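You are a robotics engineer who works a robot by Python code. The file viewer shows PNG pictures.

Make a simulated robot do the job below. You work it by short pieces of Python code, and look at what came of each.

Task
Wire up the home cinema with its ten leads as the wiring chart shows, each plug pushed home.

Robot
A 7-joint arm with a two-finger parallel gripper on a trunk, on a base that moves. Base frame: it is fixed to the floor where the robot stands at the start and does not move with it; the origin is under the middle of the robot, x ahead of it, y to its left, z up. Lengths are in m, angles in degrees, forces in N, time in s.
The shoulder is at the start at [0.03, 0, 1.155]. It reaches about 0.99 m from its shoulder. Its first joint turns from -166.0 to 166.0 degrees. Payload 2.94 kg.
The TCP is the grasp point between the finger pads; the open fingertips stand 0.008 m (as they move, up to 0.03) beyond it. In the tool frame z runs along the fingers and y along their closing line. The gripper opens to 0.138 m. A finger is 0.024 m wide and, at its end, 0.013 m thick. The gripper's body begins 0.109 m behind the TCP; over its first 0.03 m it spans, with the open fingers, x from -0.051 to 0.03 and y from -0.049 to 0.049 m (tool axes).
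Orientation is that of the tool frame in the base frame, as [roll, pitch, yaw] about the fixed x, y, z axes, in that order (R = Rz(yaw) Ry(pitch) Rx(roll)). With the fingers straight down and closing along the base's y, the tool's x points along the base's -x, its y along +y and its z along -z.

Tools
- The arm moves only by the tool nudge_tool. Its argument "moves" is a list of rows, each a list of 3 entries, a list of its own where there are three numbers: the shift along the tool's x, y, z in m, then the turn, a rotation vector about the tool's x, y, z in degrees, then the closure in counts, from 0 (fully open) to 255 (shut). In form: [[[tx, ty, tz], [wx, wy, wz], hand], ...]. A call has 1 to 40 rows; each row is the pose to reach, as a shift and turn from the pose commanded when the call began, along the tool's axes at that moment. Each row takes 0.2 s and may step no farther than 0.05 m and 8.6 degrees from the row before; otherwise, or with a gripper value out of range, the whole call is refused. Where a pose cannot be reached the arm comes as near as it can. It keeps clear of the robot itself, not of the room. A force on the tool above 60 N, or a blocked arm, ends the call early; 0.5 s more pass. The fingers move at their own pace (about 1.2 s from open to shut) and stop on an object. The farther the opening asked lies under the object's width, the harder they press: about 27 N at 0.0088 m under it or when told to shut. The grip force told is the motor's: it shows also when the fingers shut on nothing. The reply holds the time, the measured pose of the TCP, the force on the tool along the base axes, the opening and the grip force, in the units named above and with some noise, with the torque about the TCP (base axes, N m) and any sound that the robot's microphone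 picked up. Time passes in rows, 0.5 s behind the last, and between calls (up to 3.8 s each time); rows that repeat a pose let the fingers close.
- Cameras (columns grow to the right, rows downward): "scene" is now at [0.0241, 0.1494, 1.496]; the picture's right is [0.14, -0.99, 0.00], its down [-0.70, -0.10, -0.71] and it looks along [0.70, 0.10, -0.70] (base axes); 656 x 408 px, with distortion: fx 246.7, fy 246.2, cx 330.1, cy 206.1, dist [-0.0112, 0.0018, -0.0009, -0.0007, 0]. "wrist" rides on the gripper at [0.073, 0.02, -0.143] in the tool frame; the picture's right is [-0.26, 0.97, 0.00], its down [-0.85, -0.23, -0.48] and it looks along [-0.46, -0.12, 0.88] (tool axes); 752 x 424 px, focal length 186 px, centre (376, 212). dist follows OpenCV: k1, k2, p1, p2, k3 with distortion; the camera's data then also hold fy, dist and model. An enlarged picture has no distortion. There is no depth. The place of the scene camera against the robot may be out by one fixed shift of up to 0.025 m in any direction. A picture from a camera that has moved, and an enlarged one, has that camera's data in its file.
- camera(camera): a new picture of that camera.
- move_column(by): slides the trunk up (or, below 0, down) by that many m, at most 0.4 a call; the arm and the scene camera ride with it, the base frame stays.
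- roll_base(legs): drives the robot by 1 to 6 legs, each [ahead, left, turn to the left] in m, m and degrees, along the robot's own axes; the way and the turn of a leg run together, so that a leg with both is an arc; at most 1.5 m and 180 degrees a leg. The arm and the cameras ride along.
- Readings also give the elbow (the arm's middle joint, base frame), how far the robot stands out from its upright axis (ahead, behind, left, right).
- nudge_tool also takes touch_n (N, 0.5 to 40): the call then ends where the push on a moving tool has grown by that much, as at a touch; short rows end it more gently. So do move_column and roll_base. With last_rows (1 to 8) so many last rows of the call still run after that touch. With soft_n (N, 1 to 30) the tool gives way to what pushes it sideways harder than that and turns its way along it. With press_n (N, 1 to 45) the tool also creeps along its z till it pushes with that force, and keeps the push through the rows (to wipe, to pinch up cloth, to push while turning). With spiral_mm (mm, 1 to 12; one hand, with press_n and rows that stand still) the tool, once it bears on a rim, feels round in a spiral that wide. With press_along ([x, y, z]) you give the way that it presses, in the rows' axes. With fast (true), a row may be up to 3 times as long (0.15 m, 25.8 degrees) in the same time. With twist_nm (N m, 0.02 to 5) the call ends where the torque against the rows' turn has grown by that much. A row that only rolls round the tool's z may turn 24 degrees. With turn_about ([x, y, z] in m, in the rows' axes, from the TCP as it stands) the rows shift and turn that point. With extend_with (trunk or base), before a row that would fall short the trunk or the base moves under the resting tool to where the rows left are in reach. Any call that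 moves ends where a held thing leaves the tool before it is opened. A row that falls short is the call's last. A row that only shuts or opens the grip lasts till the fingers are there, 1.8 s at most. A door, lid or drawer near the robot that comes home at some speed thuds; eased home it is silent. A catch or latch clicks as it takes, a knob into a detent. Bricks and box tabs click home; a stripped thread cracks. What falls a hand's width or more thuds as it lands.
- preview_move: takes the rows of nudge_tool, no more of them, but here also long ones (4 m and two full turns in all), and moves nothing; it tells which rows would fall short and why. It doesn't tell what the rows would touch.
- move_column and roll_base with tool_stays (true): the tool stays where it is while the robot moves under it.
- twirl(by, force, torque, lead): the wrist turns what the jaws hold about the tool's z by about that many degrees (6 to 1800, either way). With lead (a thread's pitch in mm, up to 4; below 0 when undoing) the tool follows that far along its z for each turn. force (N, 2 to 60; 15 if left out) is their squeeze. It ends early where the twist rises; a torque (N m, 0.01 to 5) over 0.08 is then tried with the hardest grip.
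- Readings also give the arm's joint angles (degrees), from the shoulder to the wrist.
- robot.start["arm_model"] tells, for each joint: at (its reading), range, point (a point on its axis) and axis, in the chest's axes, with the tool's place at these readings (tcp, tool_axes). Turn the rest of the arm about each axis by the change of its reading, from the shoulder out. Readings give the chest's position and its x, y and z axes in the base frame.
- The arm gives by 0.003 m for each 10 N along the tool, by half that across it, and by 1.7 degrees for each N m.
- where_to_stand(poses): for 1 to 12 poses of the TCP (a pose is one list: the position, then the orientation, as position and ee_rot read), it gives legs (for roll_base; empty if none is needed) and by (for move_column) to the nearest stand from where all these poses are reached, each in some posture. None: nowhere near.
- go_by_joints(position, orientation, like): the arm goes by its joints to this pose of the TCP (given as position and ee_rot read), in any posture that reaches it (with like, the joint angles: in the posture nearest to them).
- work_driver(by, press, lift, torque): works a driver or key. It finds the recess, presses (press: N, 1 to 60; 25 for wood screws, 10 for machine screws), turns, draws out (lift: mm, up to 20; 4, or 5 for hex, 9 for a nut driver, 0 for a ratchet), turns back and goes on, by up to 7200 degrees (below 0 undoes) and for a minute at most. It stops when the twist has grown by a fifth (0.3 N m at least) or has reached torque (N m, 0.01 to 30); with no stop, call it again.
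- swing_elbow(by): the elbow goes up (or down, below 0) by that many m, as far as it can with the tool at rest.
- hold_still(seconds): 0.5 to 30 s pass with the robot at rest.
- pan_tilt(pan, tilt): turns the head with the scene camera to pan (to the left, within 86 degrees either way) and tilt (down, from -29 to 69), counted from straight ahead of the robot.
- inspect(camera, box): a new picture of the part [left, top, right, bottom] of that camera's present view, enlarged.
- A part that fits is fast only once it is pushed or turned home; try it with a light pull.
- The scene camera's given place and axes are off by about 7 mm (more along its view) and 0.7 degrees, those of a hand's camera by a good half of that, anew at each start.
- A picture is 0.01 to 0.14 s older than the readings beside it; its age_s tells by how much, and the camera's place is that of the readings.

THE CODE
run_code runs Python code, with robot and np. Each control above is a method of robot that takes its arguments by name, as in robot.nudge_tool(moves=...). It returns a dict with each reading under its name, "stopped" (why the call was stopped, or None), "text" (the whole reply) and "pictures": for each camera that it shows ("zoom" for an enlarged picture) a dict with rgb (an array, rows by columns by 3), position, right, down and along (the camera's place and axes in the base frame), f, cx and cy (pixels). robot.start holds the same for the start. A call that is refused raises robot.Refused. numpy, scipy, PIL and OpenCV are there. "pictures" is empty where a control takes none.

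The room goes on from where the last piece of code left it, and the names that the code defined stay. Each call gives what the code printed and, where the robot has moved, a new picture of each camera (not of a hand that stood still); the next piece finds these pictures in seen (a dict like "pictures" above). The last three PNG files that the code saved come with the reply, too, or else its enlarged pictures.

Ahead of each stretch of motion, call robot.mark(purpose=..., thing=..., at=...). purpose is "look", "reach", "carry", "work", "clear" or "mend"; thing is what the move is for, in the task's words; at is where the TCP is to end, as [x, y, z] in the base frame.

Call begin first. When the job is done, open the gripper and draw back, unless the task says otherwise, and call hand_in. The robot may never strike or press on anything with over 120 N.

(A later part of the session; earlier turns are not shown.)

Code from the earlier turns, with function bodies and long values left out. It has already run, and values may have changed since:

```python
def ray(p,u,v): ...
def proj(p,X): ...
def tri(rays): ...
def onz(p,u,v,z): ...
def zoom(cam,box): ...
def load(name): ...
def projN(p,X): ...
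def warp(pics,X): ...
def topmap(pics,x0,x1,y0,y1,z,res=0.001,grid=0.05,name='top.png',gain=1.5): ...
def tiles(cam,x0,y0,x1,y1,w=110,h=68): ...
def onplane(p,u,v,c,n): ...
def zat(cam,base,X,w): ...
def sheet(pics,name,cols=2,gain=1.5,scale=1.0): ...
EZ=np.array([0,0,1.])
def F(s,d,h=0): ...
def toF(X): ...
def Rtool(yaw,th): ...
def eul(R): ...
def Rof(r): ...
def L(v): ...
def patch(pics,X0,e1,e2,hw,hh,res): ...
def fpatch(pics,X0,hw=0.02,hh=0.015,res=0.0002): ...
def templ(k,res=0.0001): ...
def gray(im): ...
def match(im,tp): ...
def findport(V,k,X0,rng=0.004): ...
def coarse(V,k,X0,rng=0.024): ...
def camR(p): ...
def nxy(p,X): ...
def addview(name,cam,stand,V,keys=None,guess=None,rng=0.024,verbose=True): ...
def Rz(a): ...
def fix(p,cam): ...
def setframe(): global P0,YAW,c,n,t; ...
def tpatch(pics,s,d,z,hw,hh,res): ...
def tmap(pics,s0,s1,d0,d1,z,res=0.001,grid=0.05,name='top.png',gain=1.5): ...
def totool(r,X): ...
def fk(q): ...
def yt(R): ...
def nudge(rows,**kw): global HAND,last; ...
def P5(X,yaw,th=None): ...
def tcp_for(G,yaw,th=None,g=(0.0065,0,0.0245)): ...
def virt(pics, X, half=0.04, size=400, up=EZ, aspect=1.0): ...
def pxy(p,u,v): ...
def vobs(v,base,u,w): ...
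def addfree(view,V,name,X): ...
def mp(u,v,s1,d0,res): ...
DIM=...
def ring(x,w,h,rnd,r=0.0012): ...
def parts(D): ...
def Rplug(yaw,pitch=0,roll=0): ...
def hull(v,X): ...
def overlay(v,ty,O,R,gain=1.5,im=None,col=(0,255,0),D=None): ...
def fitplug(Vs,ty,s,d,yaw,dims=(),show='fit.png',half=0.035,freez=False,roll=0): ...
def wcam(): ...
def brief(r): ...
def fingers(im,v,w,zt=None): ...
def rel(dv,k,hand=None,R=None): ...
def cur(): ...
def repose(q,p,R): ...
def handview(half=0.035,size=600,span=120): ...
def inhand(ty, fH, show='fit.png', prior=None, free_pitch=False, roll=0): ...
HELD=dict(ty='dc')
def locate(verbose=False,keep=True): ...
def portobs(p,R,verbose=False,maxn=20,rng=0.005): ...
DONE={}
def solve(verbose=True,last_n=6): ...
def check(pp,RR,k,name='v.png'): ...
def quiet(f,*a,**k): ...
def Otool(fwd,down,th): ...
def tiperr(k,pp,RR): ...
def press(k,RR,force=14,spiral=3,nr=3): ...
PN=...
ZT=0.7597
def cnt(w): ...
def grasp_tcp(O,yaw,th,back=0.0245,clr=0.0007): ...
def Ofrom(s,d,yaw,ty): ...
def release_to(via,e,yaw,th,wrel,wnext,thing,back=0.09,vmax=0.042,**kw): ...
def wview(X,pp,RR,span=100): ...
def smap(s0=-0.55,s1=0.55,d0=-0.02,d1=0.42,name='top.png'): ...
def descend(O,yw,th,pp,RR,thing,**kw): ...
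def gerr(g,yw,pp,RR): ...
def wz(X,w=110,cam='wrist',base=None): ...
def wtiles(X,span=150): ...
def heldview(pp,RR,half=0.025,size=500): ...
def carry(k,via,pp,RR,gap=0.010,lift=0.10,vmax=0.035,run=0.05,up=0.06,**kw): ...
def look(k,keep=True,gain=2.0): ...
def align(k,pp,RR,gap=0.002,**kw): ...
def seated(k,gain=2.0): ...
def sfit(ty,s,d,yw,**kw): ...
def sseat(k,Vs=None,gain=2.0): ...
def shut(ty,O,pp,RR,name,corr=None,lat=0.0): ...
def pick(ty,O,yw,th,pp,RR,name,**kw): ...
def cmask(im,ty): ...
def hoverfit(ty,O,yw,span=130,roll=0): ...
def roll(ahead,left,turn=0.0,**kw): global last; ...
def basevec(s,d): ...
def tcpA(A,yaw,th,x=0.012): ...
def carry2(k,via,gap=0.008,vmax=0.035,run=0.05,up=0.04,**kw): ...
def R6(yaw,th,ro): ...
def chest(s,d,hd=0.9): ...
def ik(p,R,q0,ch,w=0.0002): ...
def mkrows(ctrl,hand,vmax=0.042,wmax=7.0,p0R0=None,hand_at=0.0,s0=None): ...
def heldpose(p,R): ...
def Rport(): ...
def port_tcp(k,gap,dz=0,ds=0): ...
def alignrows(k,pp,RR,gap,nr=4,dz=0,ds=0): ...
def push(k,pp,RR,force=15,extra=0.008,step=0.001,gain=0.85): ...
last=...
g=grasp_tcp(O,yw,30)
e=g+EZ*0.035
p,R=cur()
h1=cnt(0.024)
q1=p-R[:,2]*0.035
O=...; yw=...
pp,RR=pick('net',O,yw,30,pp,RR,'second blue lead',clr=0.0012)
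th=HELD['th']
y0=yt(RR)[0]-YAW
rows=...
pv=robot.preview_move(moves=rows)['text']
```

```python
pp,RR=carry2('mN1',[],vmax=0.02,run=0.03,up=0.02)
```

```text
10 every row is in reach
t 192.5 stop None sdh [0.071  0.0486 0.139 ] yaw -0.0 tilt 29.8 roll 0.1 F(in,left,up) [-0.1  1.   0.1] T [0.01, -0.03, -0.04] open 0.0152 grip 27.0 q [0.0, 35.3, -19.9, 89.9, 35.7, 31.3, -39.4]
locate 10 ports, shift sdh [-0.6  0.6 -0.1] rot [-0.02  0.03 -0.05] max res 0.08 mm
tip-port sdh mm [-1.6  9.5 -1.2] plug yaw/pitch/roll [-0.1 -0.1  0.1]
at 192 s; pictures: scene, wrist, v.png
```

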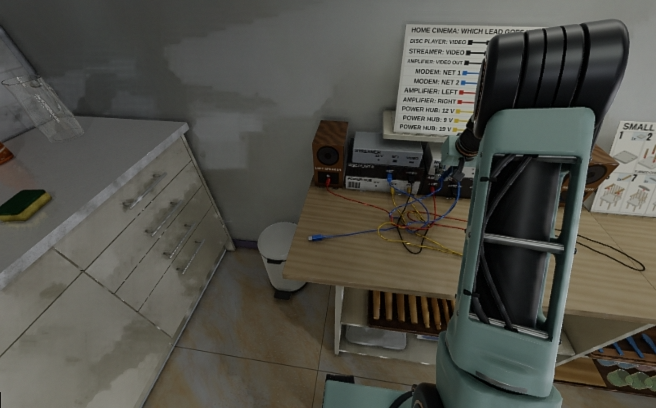

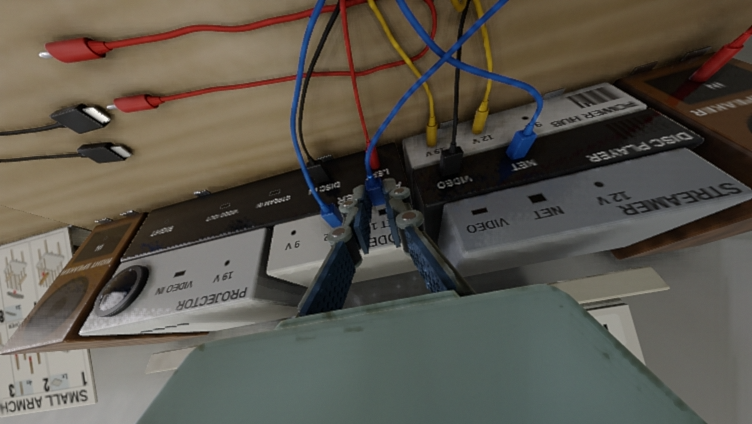

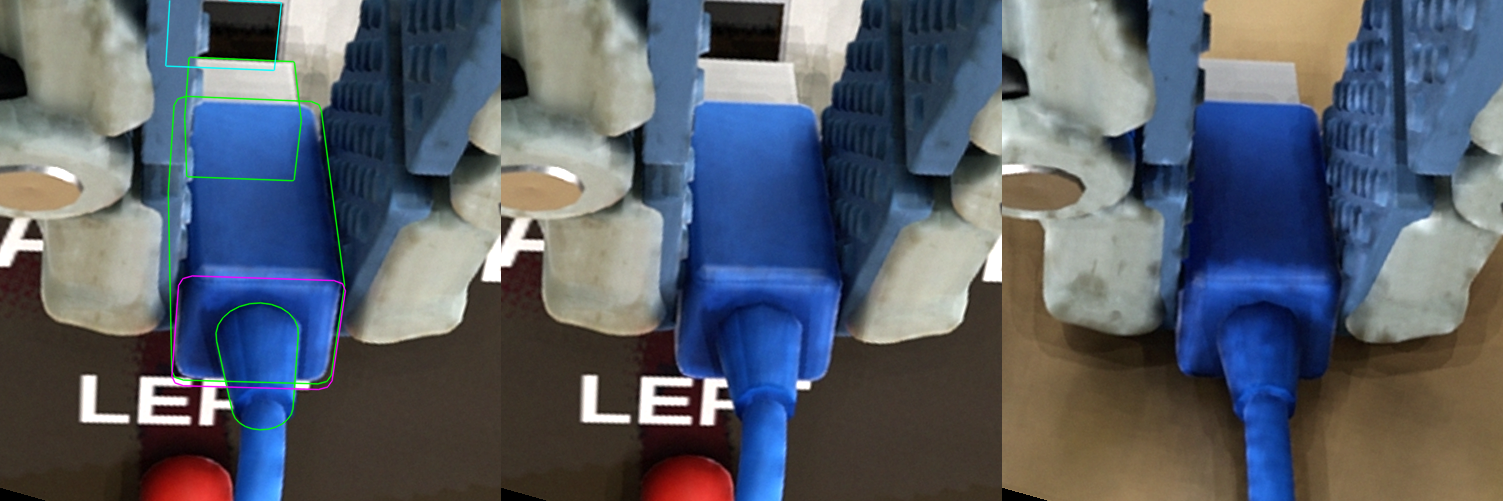

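```python
push('mN1',pp,RR,gain=0.8)
pp,RR=seated('mN1')
sheet([wz(F(0.27,0.15,0.04),170,'scene')],'top.png',cols=1,scale=1.6)
Sk=[fix(wz(F(0.45,0.255,0.006),50,'scene'),'scene')]
Ob,ywb,im=fitplug([Sk],'net',0.452,0.255,105,half=0.035)
```

```text
t 198.1 stop stopped in row 26: the force on the tool changed by as much as was asked; the commanded pose now lies on the row's line, as far along as the tool got sdh [0.0721 0.028  0.1413] yaw -0.0 tilt 29.3 roll 0.3 F(in,left,up) [-4.9  0.5  0.4] T [0.01, 0.01, -0.04] open 0.0152 grip 26.6 q [-0.3, 38.5, -20.6, 84.1, 34.5, 34.5, -36.4]
  > heard: snap
  > stopped in row 26: the force on the tool changed by as much as was asked; the commanded pose now lies on the row's line, as far along as the tool got
locate 10 ports, shift sdh [-0.6  0.3 -0.6] rot [-0.03  0.05 -0.11] max res 0.07 mm
tip-port sdh mm [ -0.4 -11.2   0.2] plug yaw/pitch/roll [-0.1 -0.5  0.3]
seated plug would be in hand at [ 0.0286  0.0004 -0.0266] assumed [ 0.0288  0.     -0.0263]
net centre [0.45   0.2569 0.0069] yaw 105.6 {}
at 198 s; pictures: scene, wrist, v.png, top.png, fit.png
```

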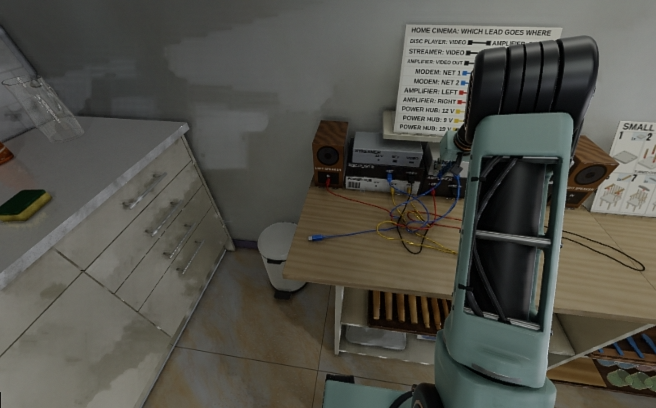

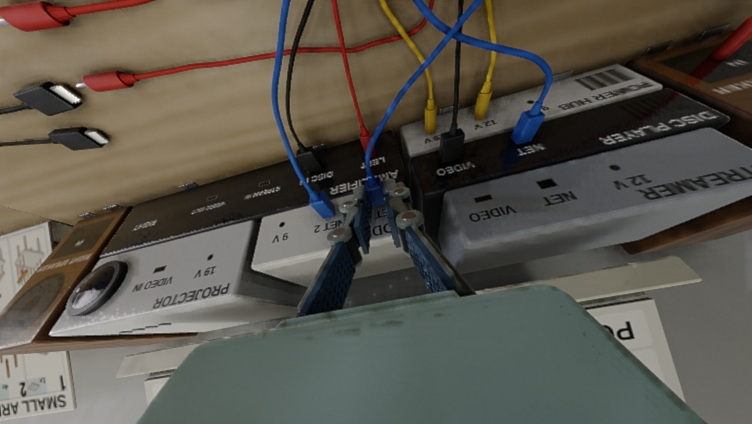

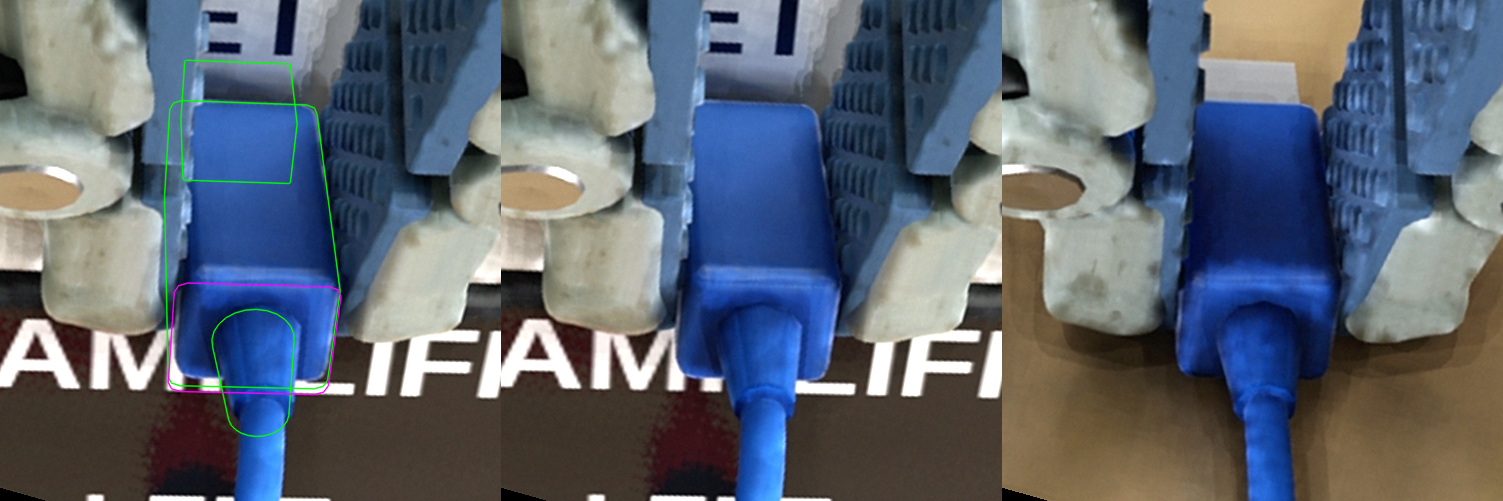

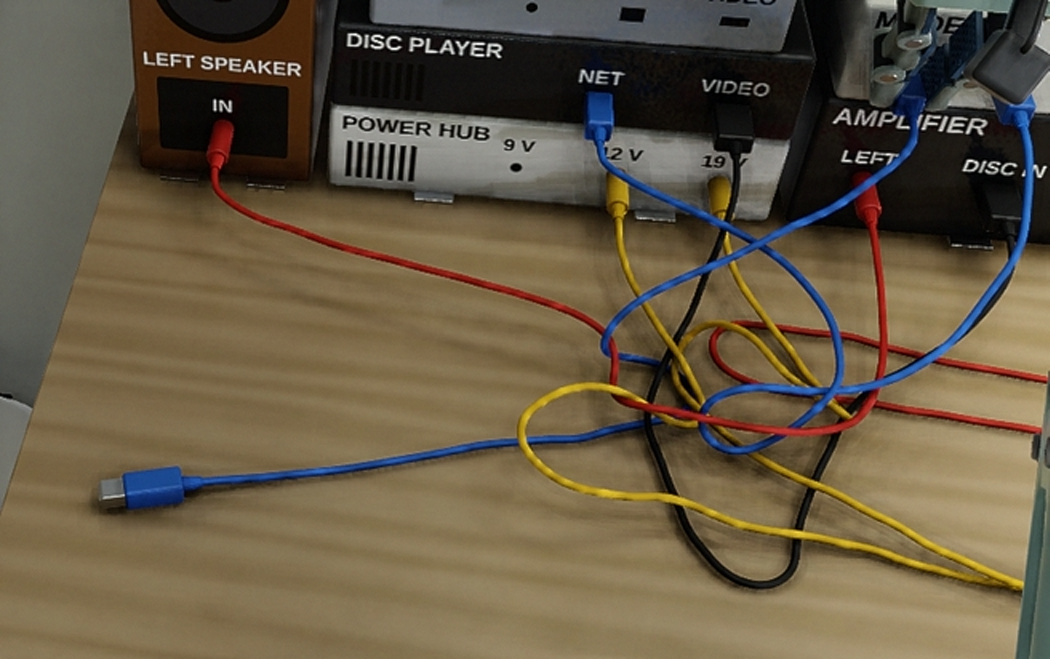

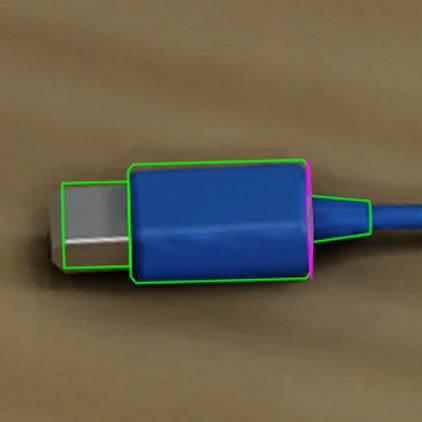

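```python
DONE['mN1']='BL1';DIM['net'].update(tl=0.012)
O,yw=Ob,ywb;g=grasp_tcp(O,yw,30)
release_to([P5(F(0.28,0.2,0.28),50,30)],g+EZ*0.035,yw,30,0.025,0.028,'second blue lead')
pp,RR,O,yw=hoverfit('net',O,yw)
```

```text
21 every row is in reach
t 198.7 stop None sdh [0.0719 0.0273 0.14  ] yaw -0.0 tilt 29.4 roll -0.3 F(in,left,up) [-0.2 -0.2  0.5] T [-0.02, 0.02, 0.0] open 0.025 grip 0.2 q [-0.7, 38.6, -20.9, 84.1, 34.2, 34.0, -36.2]
  > mean force: [-1.89, 0.09, 0.34]
t 203.2 stop None sdh [0.4375 0.2513 0.0629] yaw 105.7 tilt 29.8 roll -0.2 F(in,left,up) [-0.2  0.7  0.5] T [0.02, 0.0, 0.02] open 0.028 grip 0.1 q [-5.3, 36.8, 9.0, 100.5, 33.1, 49.1, -115.6]
no ports
net centre [0.4509 0.2575 0.0069] yaw 106.6 {}
at 203 s; pictures: scene, wrist, fit.png
```

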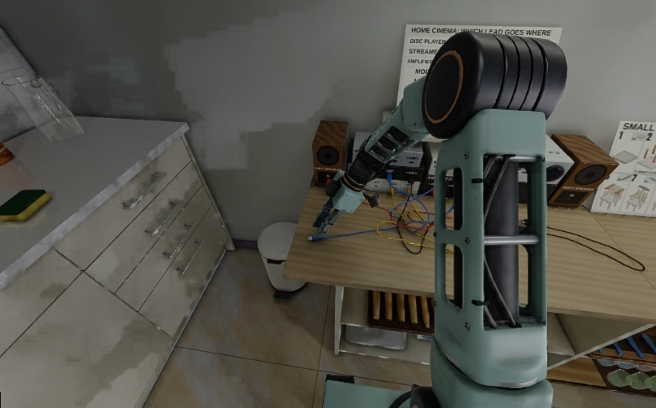

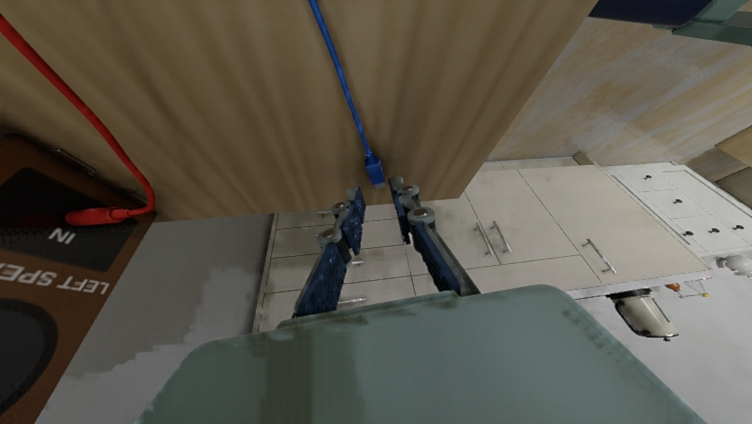

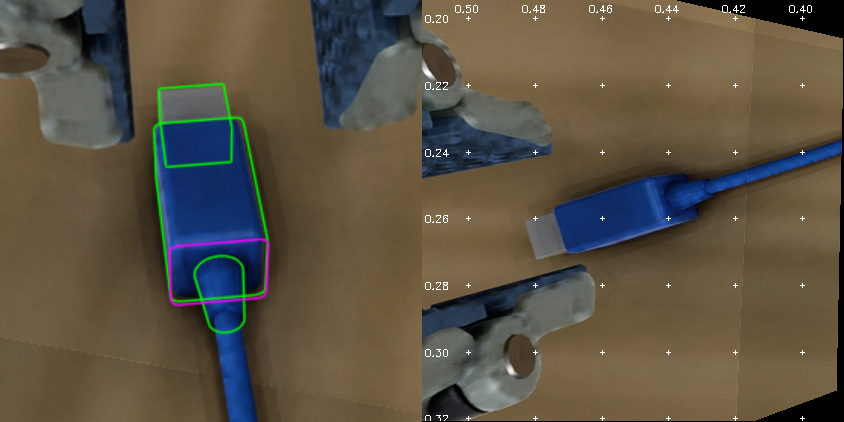

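```python
pp,RR=pick('net',O,yw,30,pp,RR,'second blue lead',clr=0.001)
```

```text
t 204.6 stop None sdh [0.4371 0.2538 0.0312] yaw 106.7 tilt 29.8 roll -0.2 F(in,left,up) [-0.7  0.1 -0.9] T [-0.04, 0.02, -0.02] open 0.028 grip 0.2 q [-5.7, 40.2, 8.4, 100.6, 34.4, 46.9, -119.1]
no ports
grasp err (along,left,up) mm [-0.6  0.4 -1. ] A over table 0.0
t 205.3 stop None sdh [0.4371 0.2538 0.0311] yaw 106.7 tilt 29.8 roll -0.1 F(in,left,up) [-0.1 -0.2 -0.1] T [-0.01, 0.0, 0.0] open 0.0151 grip 27.3 q [-5.6, 40.3, 8.5, 100.6, 34.3, 46.9, -119.1]
  > mean force: [0.23, 0.23, 0.18]
no ports
held fwd/down [ 0.0293  0.     -0.0242] 29.82407434097469
at 205 s; pictures: scene, wrist, v.png
```

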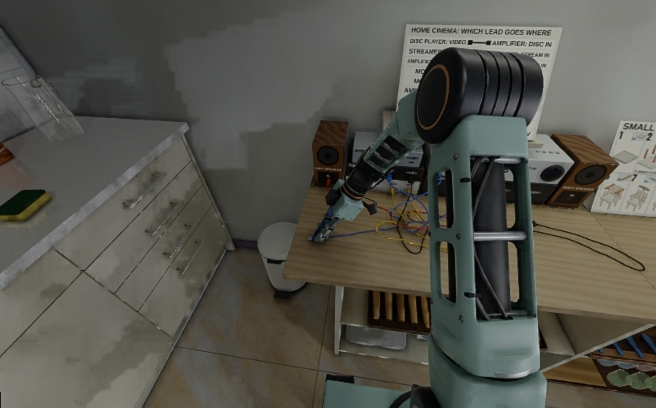

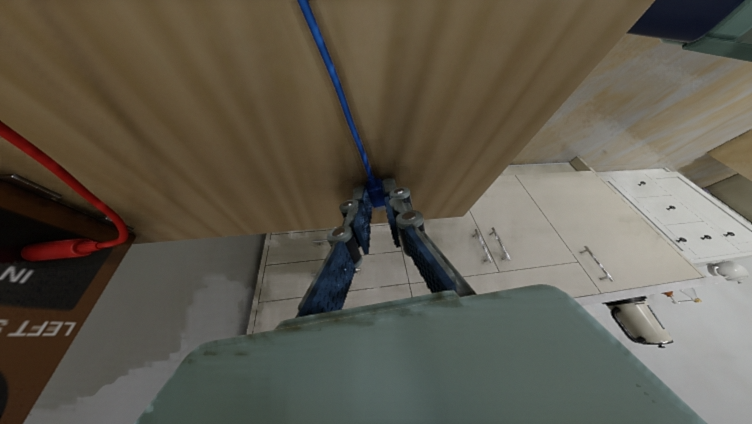

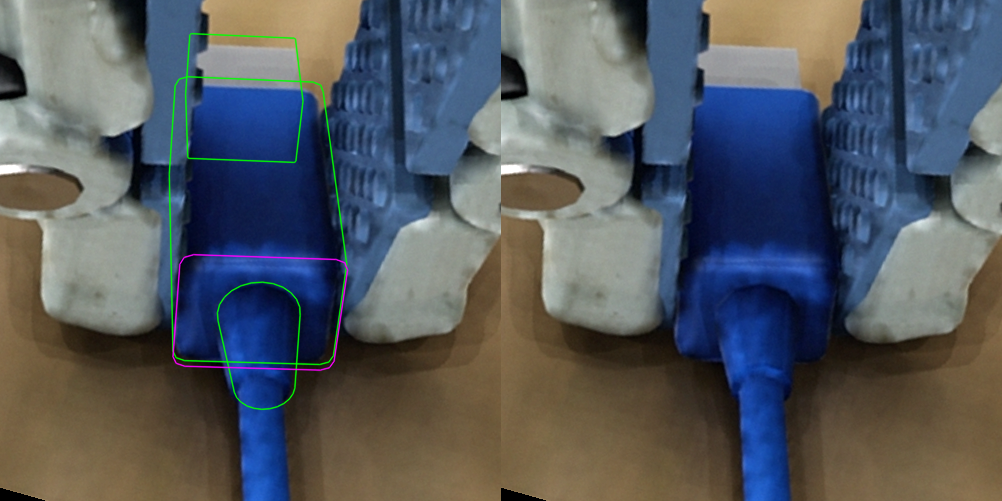

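```python
HELD['O']=Otool(0.0292,0.0251,HELD['th']);th=HELD['th']
pp,RR=carry('sNET',[P5(F(0.38,0.2,0.2),70,th),P5(F(0.27,0.17,0.21),15,th)],pp,RR,gap=0.008,lift=0.10,vmax=0.028,run=0.035,up=0.015)
sheet([wz(F(0.2,0.15,0.04),190,'scene')],'top.png',cols=1,scale=1.6)
```

```text
22 every row is in reach
t 210.1 stop None sdh [0.2206 0.0496 0.1663] yaw -0.2 tilt 29.8 roll -0.2 F(in,left,up) [ 0.2 -0.2 -0.2] T [0.01, 0.0, 0.01] open 0.0151 grip 27.5 q [-21.1, 32.1, -26.1, 91.9, 23.7, 30.3, -14.3]
locate 6 ports, shift sdh [-0.  -0.3 -0.4] rot [-0.06  0.07 -0.12] max res 0.14 mm
tip-port sdh mm [-1.6  8.1 -0.2] plug yaw/pitch/roll [-0.4 -0.1 -0.2]
at 210 s; pictures: scene, wrist, v.png, top.png
```

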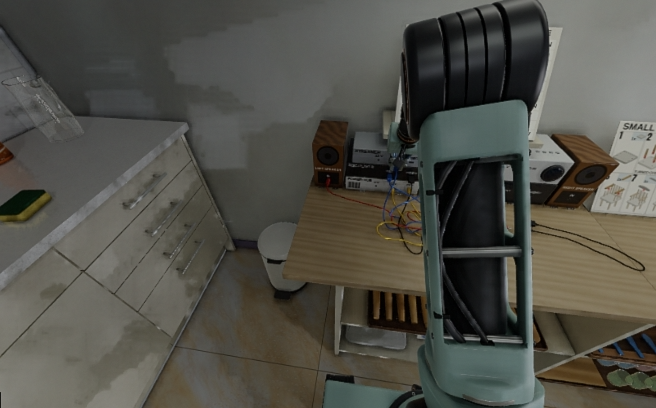

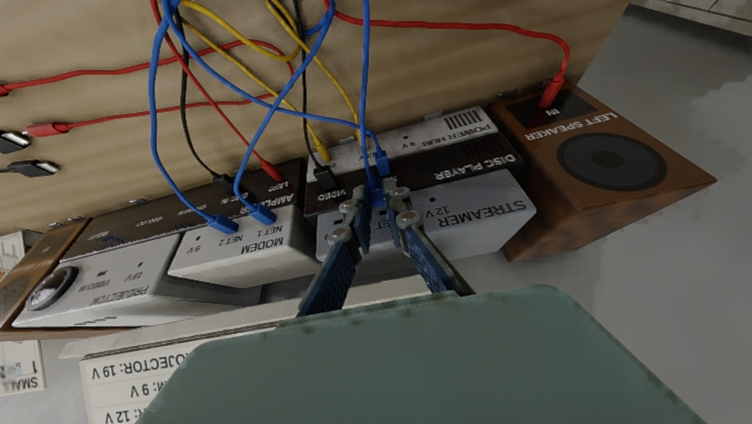

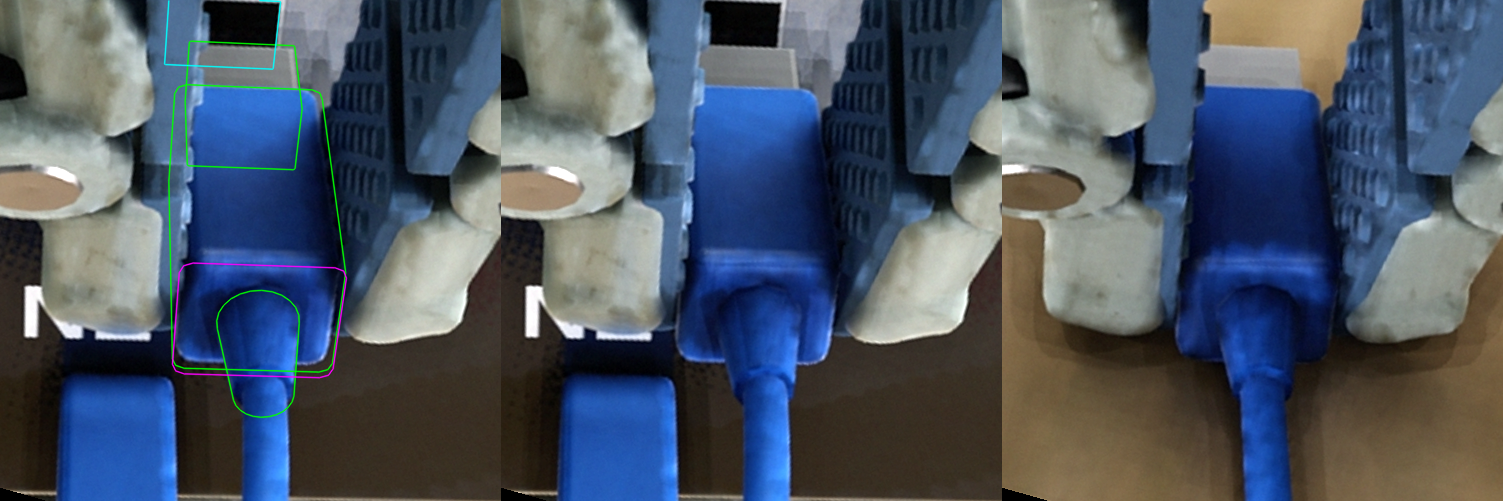

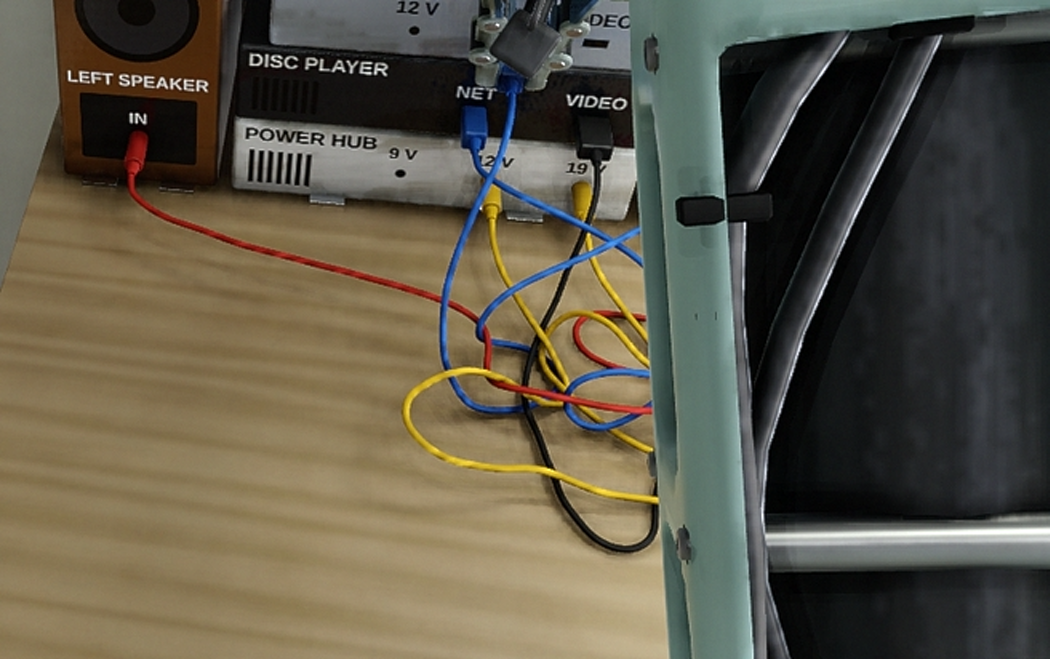

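```python
push('sNET',pp,RR,gain=0.85)
pp,RR=seated('sNET')
T=smap(-0.75,0.1)
```

```text
t 215.5 stop stopped in row 25: the force on the tool changed by as much as was asked; the commanded pose now lies on the row's line, as far along as the tool got sdh [0.2227 0.0296 0.1676] yaw -0.1 tilt 29.4 roll -0.0 F(in,left,up) [-3.6 -0.9  1.8] T [-0.02, 0.01, 0.01] open 0.0151 grip 27.2 q [-19.7, 35.2, -25.5, 86.4, 23.8, 33.3, -13.6]
  > heard: snap
  > stopped in row 25: the force on the tool changed by as much as was asked; the commanded pose now lies on the row's line, as far along as the tool got
locate 6 ports, shift sdh [-0.5  0.3 -0.6] rot [-0.02  0.05 -0.05] max res 0.08 mm
tip-port sdh mm [  0.1 -11.    0.5] plug yaw/pitch/roll [-0.2 -0.4 -0. ]
seated plug would be in hand at [ 0.0302 -0.0001 -0.0257] assumed [ 0.0292  0.     -0.0251]
at 216 s; pictures: scene, wrist, v.png, top.png
```

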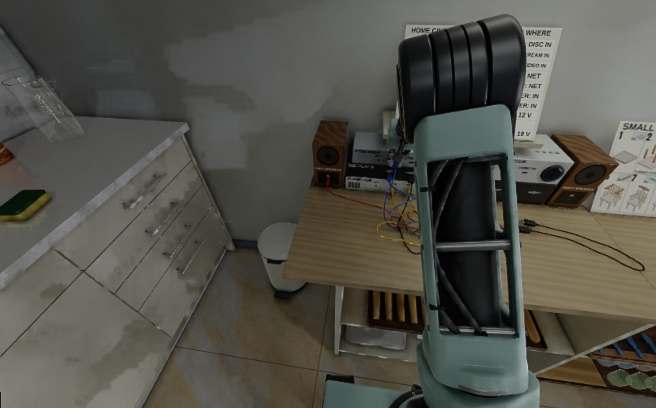

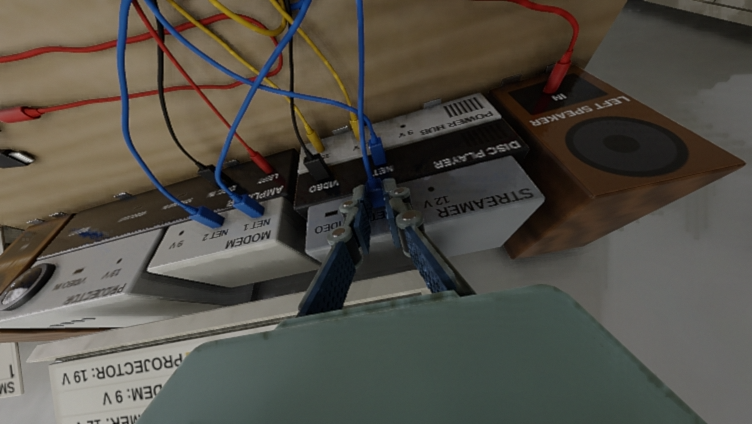

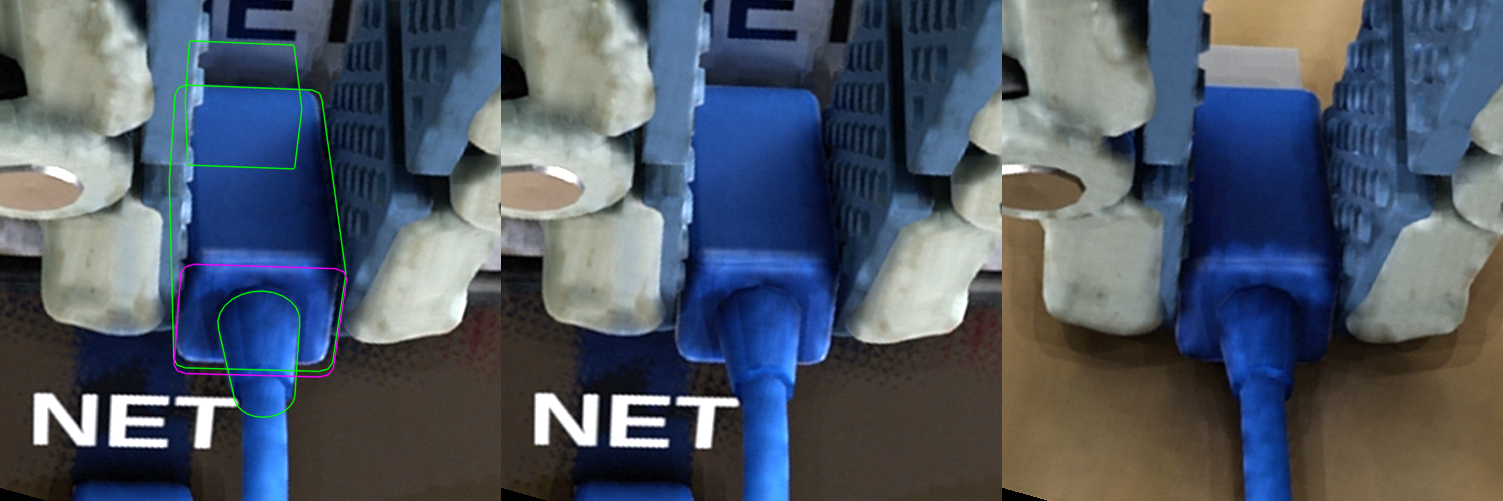

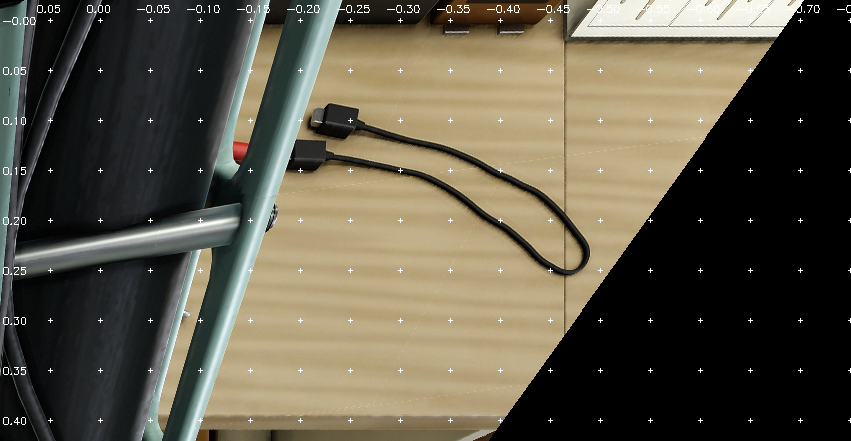

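```python
DONE['sNET']='BL2'
def release_roll(sb,db,target,yaw,th,wrel,wnext,thing,via=None):
    dv,ah,lf=basevec(sb,db);tgt=target-np.r_[dv,0]
    p,R=cur();y0,t0=yt(R);y0-=YAW;h1=cnt(wrel);q1=p-R[:,2]*0.035
    rows=mkrows([[P5(q1,y0,t0)],[P5(q1-R[:,2]*0.08,y0,t0)]+(via or [])+[P5(tgt,yaw,th)]],cnt(wnext),vmax=0.044)
    for r_ in rows[:3]: r_[2]=h1
    pv=robot.preview_move(moves=rows)['text'];print(len(rows),pv,toF(tgt))
    if 'every row' not in pv: return False
    robot.mark(purpose='clear',thing=HELD['name'],at=L(q1));nudge([[[0,0,0],[0,0,0],h1]])
    robot.mark(purpose='reach',thing=thing,at=L(np.r_[target[:2],ZT+0.032]));nudge(rows)
    roll(ah,lf);return True
release_roll(-0.11,0.735,F(-0.225,0.16,0.215),75,30,0.025,0.031,'second black lead')
T=smap(-0.6,0.55)
```

```text
15 every row is in reach [0.0789 0.1616 0.215 ]
t 216.6 stop None sdh [0.2227 0.028  0.166 ] yaw -0.2 tilt 29.9 roll 0.1 F(in,left,up) [ 0.3 -0.6 -0.2] T [0.03, 0.01, 0.01] open 0.0252 grip 0.2 q [-19.6, 35.2, -25.3, 86.7, 24.1, 32.4, -13.8]
  > mean force: [-1.51, -0.32, 0.62]
t 220.0 stop None sdh [0.0791 0.1614 0.2141] yaw 74.7 tilt 30.0 roll -0.5 F(in,left,up) [ 0.6 -0.4 -0.7] T [-0.01, -0.02, -0.03] open 0.0312 grip 0.0 q [21.9, 33.6, -7.1, 77.8, 34.2, 77.7, -112.2]
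t 223.3 stop None sdh [-0.2269  0.1597  0.2131] yaw 75.1 tilt 30.1 roll -0.4 F(in,left,up) [ 0.2 -0.2  0.2] T [0.02, -0.04, 0.05] open 0.0312 grip 0.1 q [22.0, 33.8, -7.0, 77.4, 34.1, 78.1, -112.3]
base s,d [-0.1131  0.7345] heading 1.1632164454273095
at 223 s; pictures: scene, wrist, top.png
```

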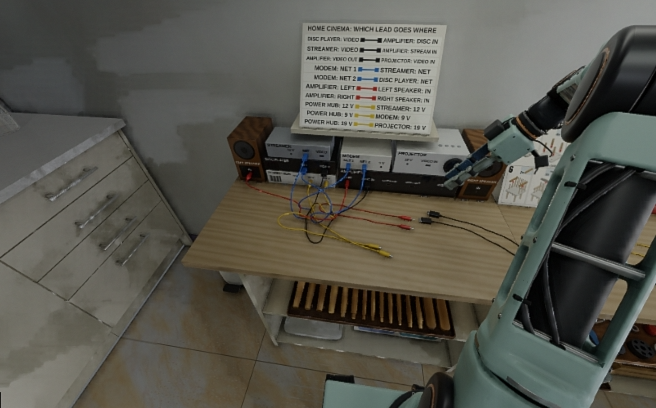

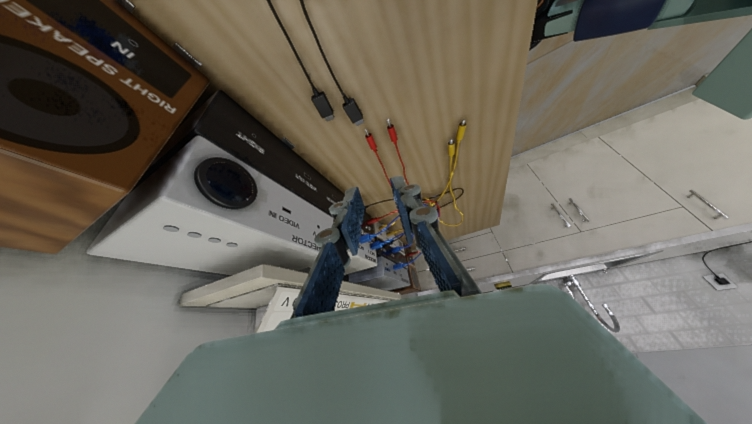

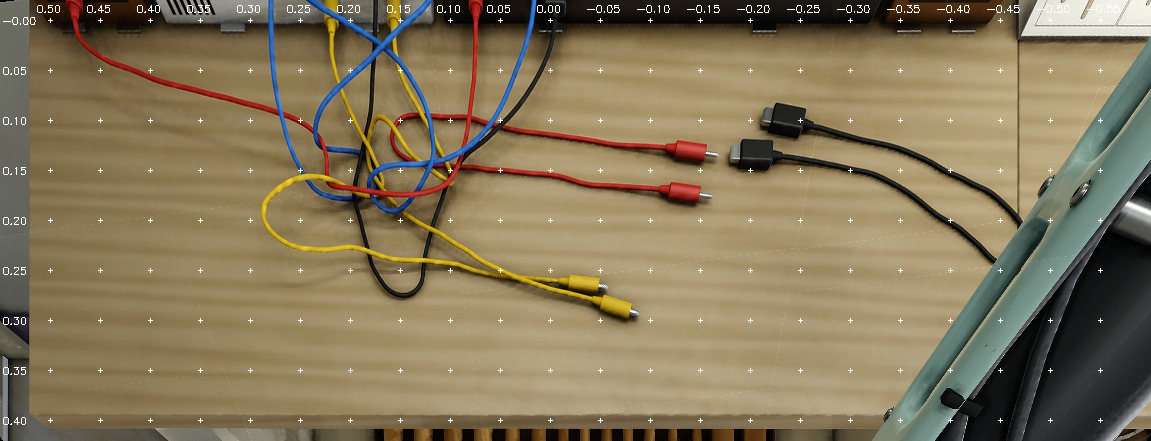

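```python
O,yw=sfit('hdmi',-0.207,0.135,87,show=None)
def to_hover(O,yw,th,w,thing,hh=0.035,**kw):
    g=grasp_tcp(O,yw,th,**kw);e=g+EZ*hh
    rows=mkrows([P5(e+EZ*0.06,yw,th),P5(e,yw,th)],cnt(w))
    pv=robot.preview_move(moves=rows)['text'];print(len(rows),pv)
    if 'every row' not in pv: return False
    robot.mark(purpose='reach',thing=thing,at=L(g));nudge(rows);return True
to_hover(O,yw,30,0.0295,'second black lead')
pp,RR,O2,yw2=hoverfit('hdmi',O,yw)
```

```text
hdmi centre [-0.2051  0.1349  0.0058] yaw 85.5 {}
7 every row is in reach
t 225.0 stop None sdh [-0.2193  0.1351  0.0655] yaw 85.7 tilt 29.9 roll 0.1 F(in,left,up) [-1.2  0.2  0.5] T [-0.01, 0.01, 0.02] open 0.0297 grip 0.0 q [22.5, 50.5, -2.8, 72.6, 32.1, 70.9, -123.7]
locate 3 ports, shift sdh [-1.8 -0.6 -0.1] rot [ 0.   -0.01 -0.03] max res 0.03 mm
hdmi centre [-0.2063  0.1346  0.0058] yaw 87.1 {}
at 225 s; pictures: scene, wrist, fit.png
```

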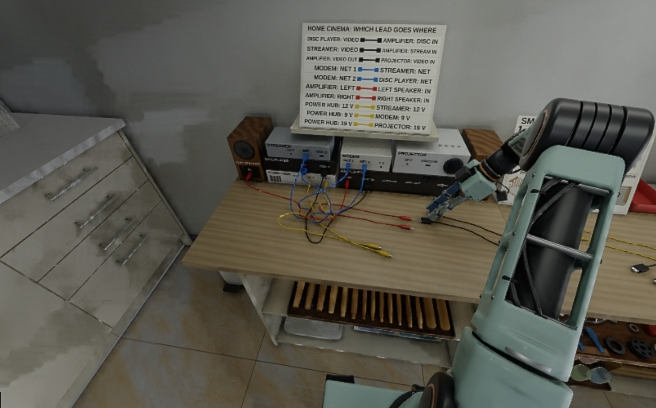

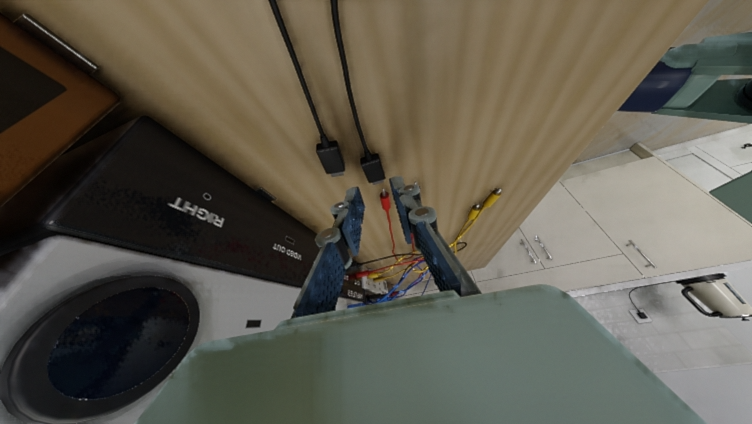

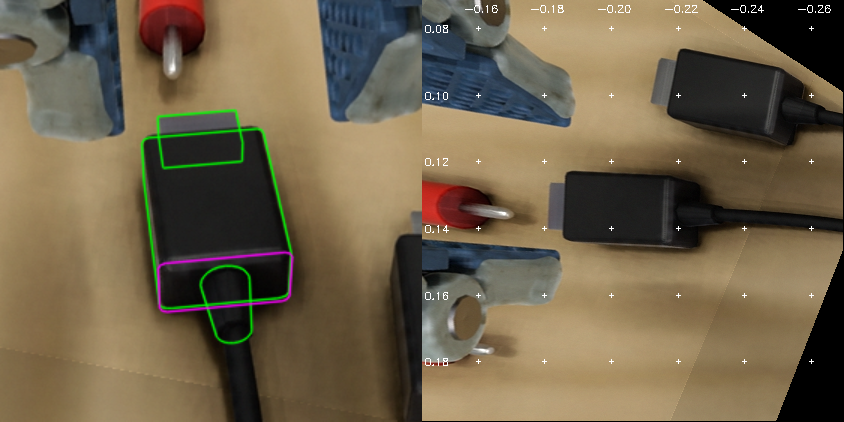

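```python
yw=87.0;O=O2+Rplug(yw)[:,0]*0.0009+Rplug(yw)[:,1]*0.0012
pp,RR=pick('hdmi',O,yw,30,pp,RR,'second black lead')
```

```text
t 226.1 stop None sdh [-0.2178  0.1376  0.0329] yaw 87.0 tilt 29.9 roll 0.1 F(in,left,up) [-0.  -0.1 -0.9] T [0.0, 0.01, 0.01] open 0.0297 grip 0.0 q [22.1, 53.4, -3.1, 73.1, 32.8, 68.7, -126.6]
locate 2 ports, shift sdh [-1.4 -0.5  0.1] rot [-0.   -0.   -0.01] max res 0.02 mm
grasp err (along,left,up) mm [-0.3  0.6  1.1] A over table 1.8
t 226.9 stop None sdh [-0.2172  0.1375  0.034 ] yaw 86.9 tilt 29.9 roll -0.0 F(in,left,up) [-0.5  0.8  0.1] T [0.02, -0.03, 0.0] open 0.021 grip 26.6 q [22.2, 53.3, -3.1, 73.1, 32.9, 68.6, -126.6]
  > mean force: [0.12, -0.08, -0.05]
locate 2 ports, shift sdh [-1.7 -0.6 -0.6] rot [ 0.01  0.01 -0.03] max res 0.03 mm
held fwd/down [ 0.0287  0.     -0.0277] 29.943570431243064
at 227 s; pictures: scene, wrist, v.png
```

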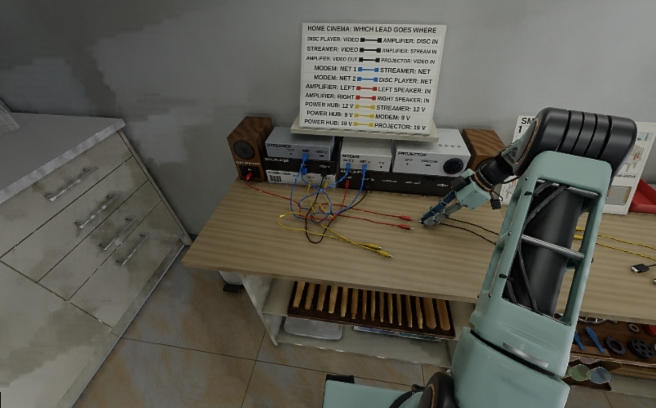

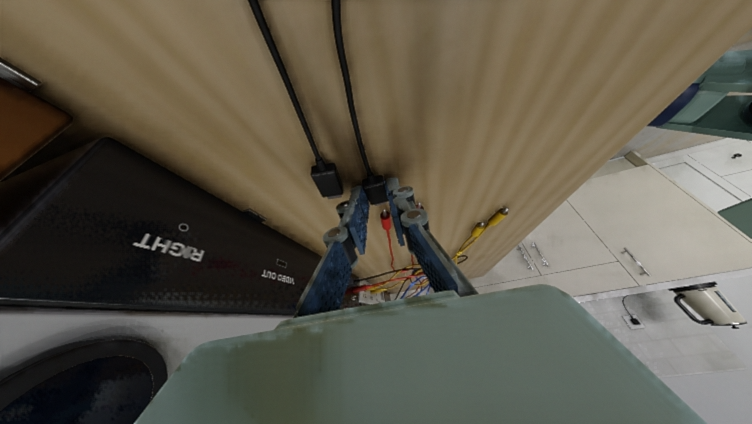

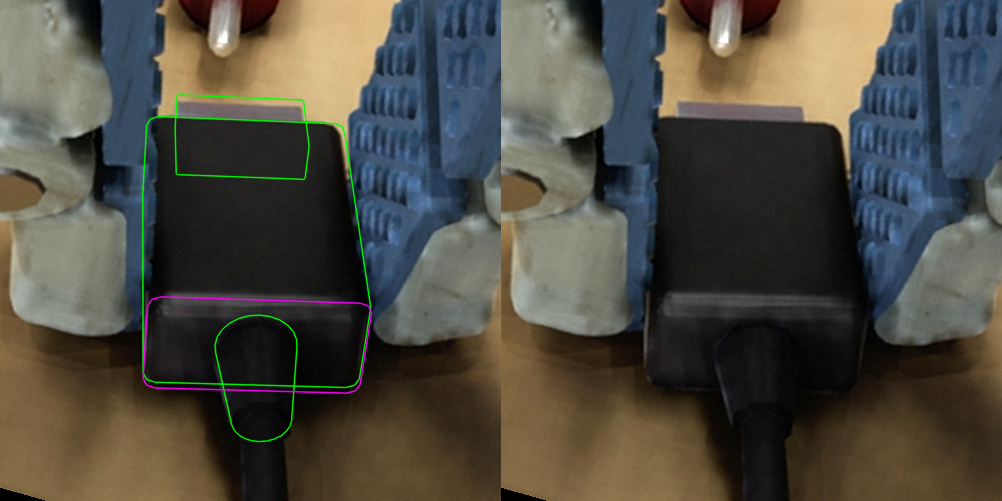

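```python
HELD['O']=Otool(0.0289,0.0276,HELD['th']);th=HELD['th']
pp,RR=carry('sVID',[P5(F(-0.22,0.17,0.30),70,th),P5(F(0.0,0.19,0.30),25,th),P5(F(0.15,0.17,0.25),0,th)],pp,RR,gap=0.008,lift=0.15,vmax=0.033,run=0.035,up=0.03)
T=smap(-0.6,0.1)
```

```text
23 every row is in reach
t 231.9 stop None sdh [0.1687 0.045  0.17  ] yaw 0.2 tilt 30.0 roll 0.2 F(in,left,up) [-1.  -0.2  0.4] T [0.0, 0.0, 0.0] open 0.021 grip 26.8 q [-36.8, 41.7, -15.9, 72.6, -4.5, 40.0, 30.8]
locate 7 ports, shift sdh [-0.9  0.6 -1.1] rot [-0.04  0.02 -0.1 ] max res 0.07 mm
tip-port sdh mm [1.1 8.2 0.3] plug yaw/pitch/roll [ 0.1 -0.   0.1]
at 232 s; pictures: scene, wrist, v.png, top.png
```

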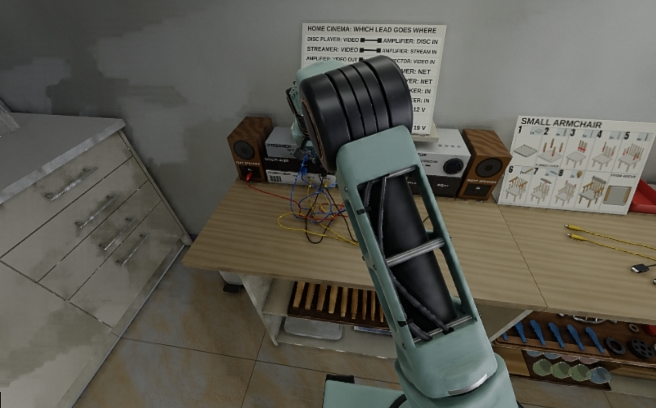

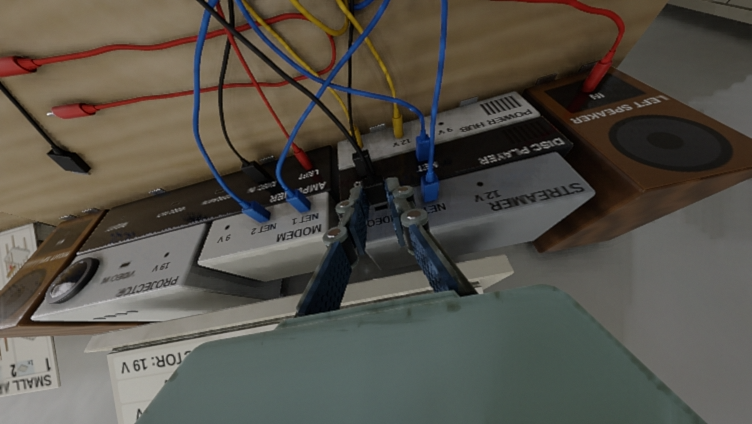

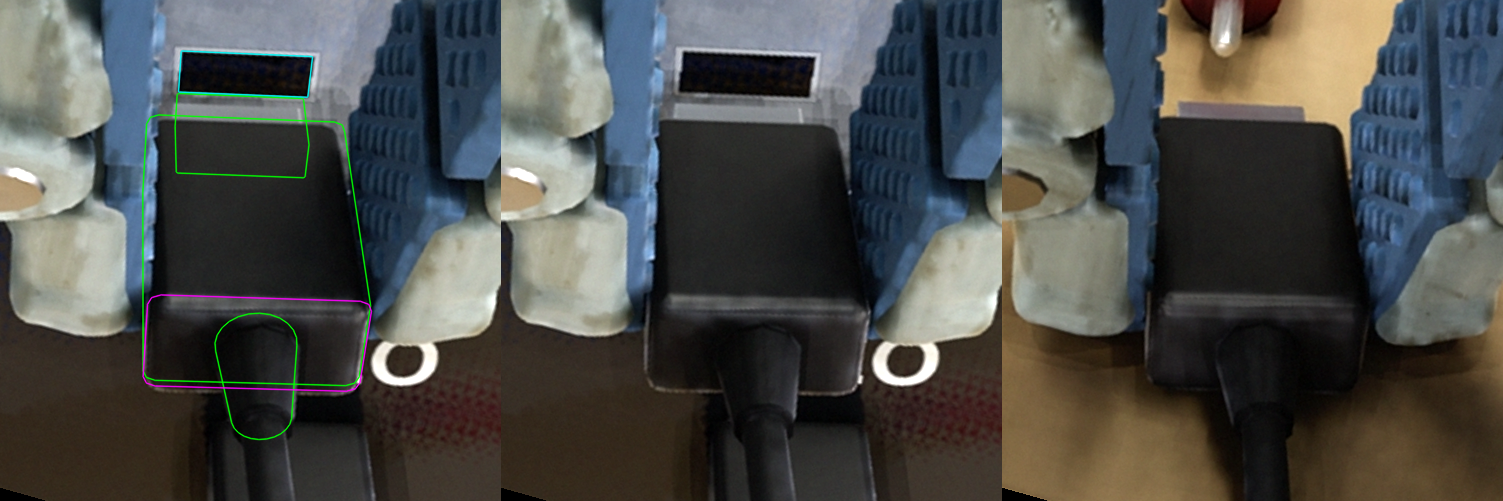

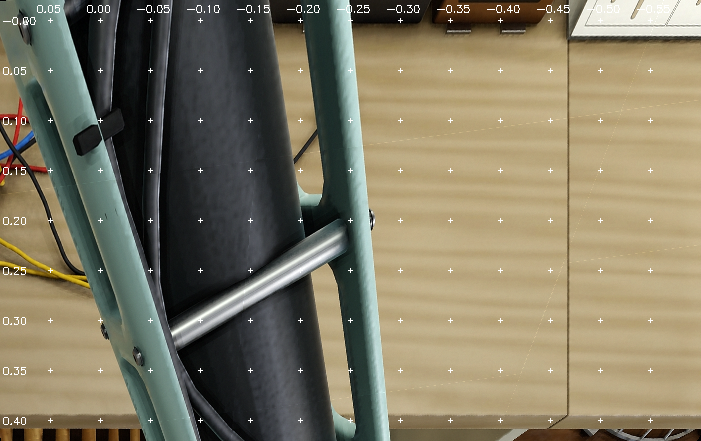

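```python
HELD['O']=Otool(0.0289,0.0278,HELD['th'])
push('sVID',pp,RR,gain=0.85)
pp,RR=seated('sVID')
Hh=[fix(repose(q,pp,RR),'wrist') for q in tiles('wrist',0,0,250,200,w=125,h=70)]
tmap(Hh,-0.35,0.05,0.0,0.25,ZT+0.006,res=0.0005,grid=0.02);
```

```text
t 236.9 stop stopped in row 22: the force on the tool changed by as much as was asked; the commanded pose now lies on the row's line, as far along as the tool got sdh [0.1678 0.0289 0.1696] yaw -0.2 tilt 29.6 roll 0.0 F(in,left,up) [-4.9 -0.9  1.1] T [0.0, 0.06, -0.02] open 0.021 grip 26.9 q [-35.0, 44.3, -15.2, 67.4, -3.9, 42.8, 29.7]
  > heard: snap
  > stopped in row 22: the force on the tool changed by as much as was asked; the commanded pose now lies on the row's line, as far along as the tool got
locate 6 ports, shift sdh [-0.6  0.8  0.1] rot [-0.09  0.03 -0.02] max res 0.07 mm
tip-port sdh mm [ 0.1 -7.6  0.7] plug yaw/pitch/roll [-0.2 -0.4 -0.1]
seated plug would be in hand at [ 0.0298 -0.0001 -0.0286] assumed [ 0.0289  0.     -0.0278]
at 237 s; pictures: scene, wrist, v.png, top.png
```

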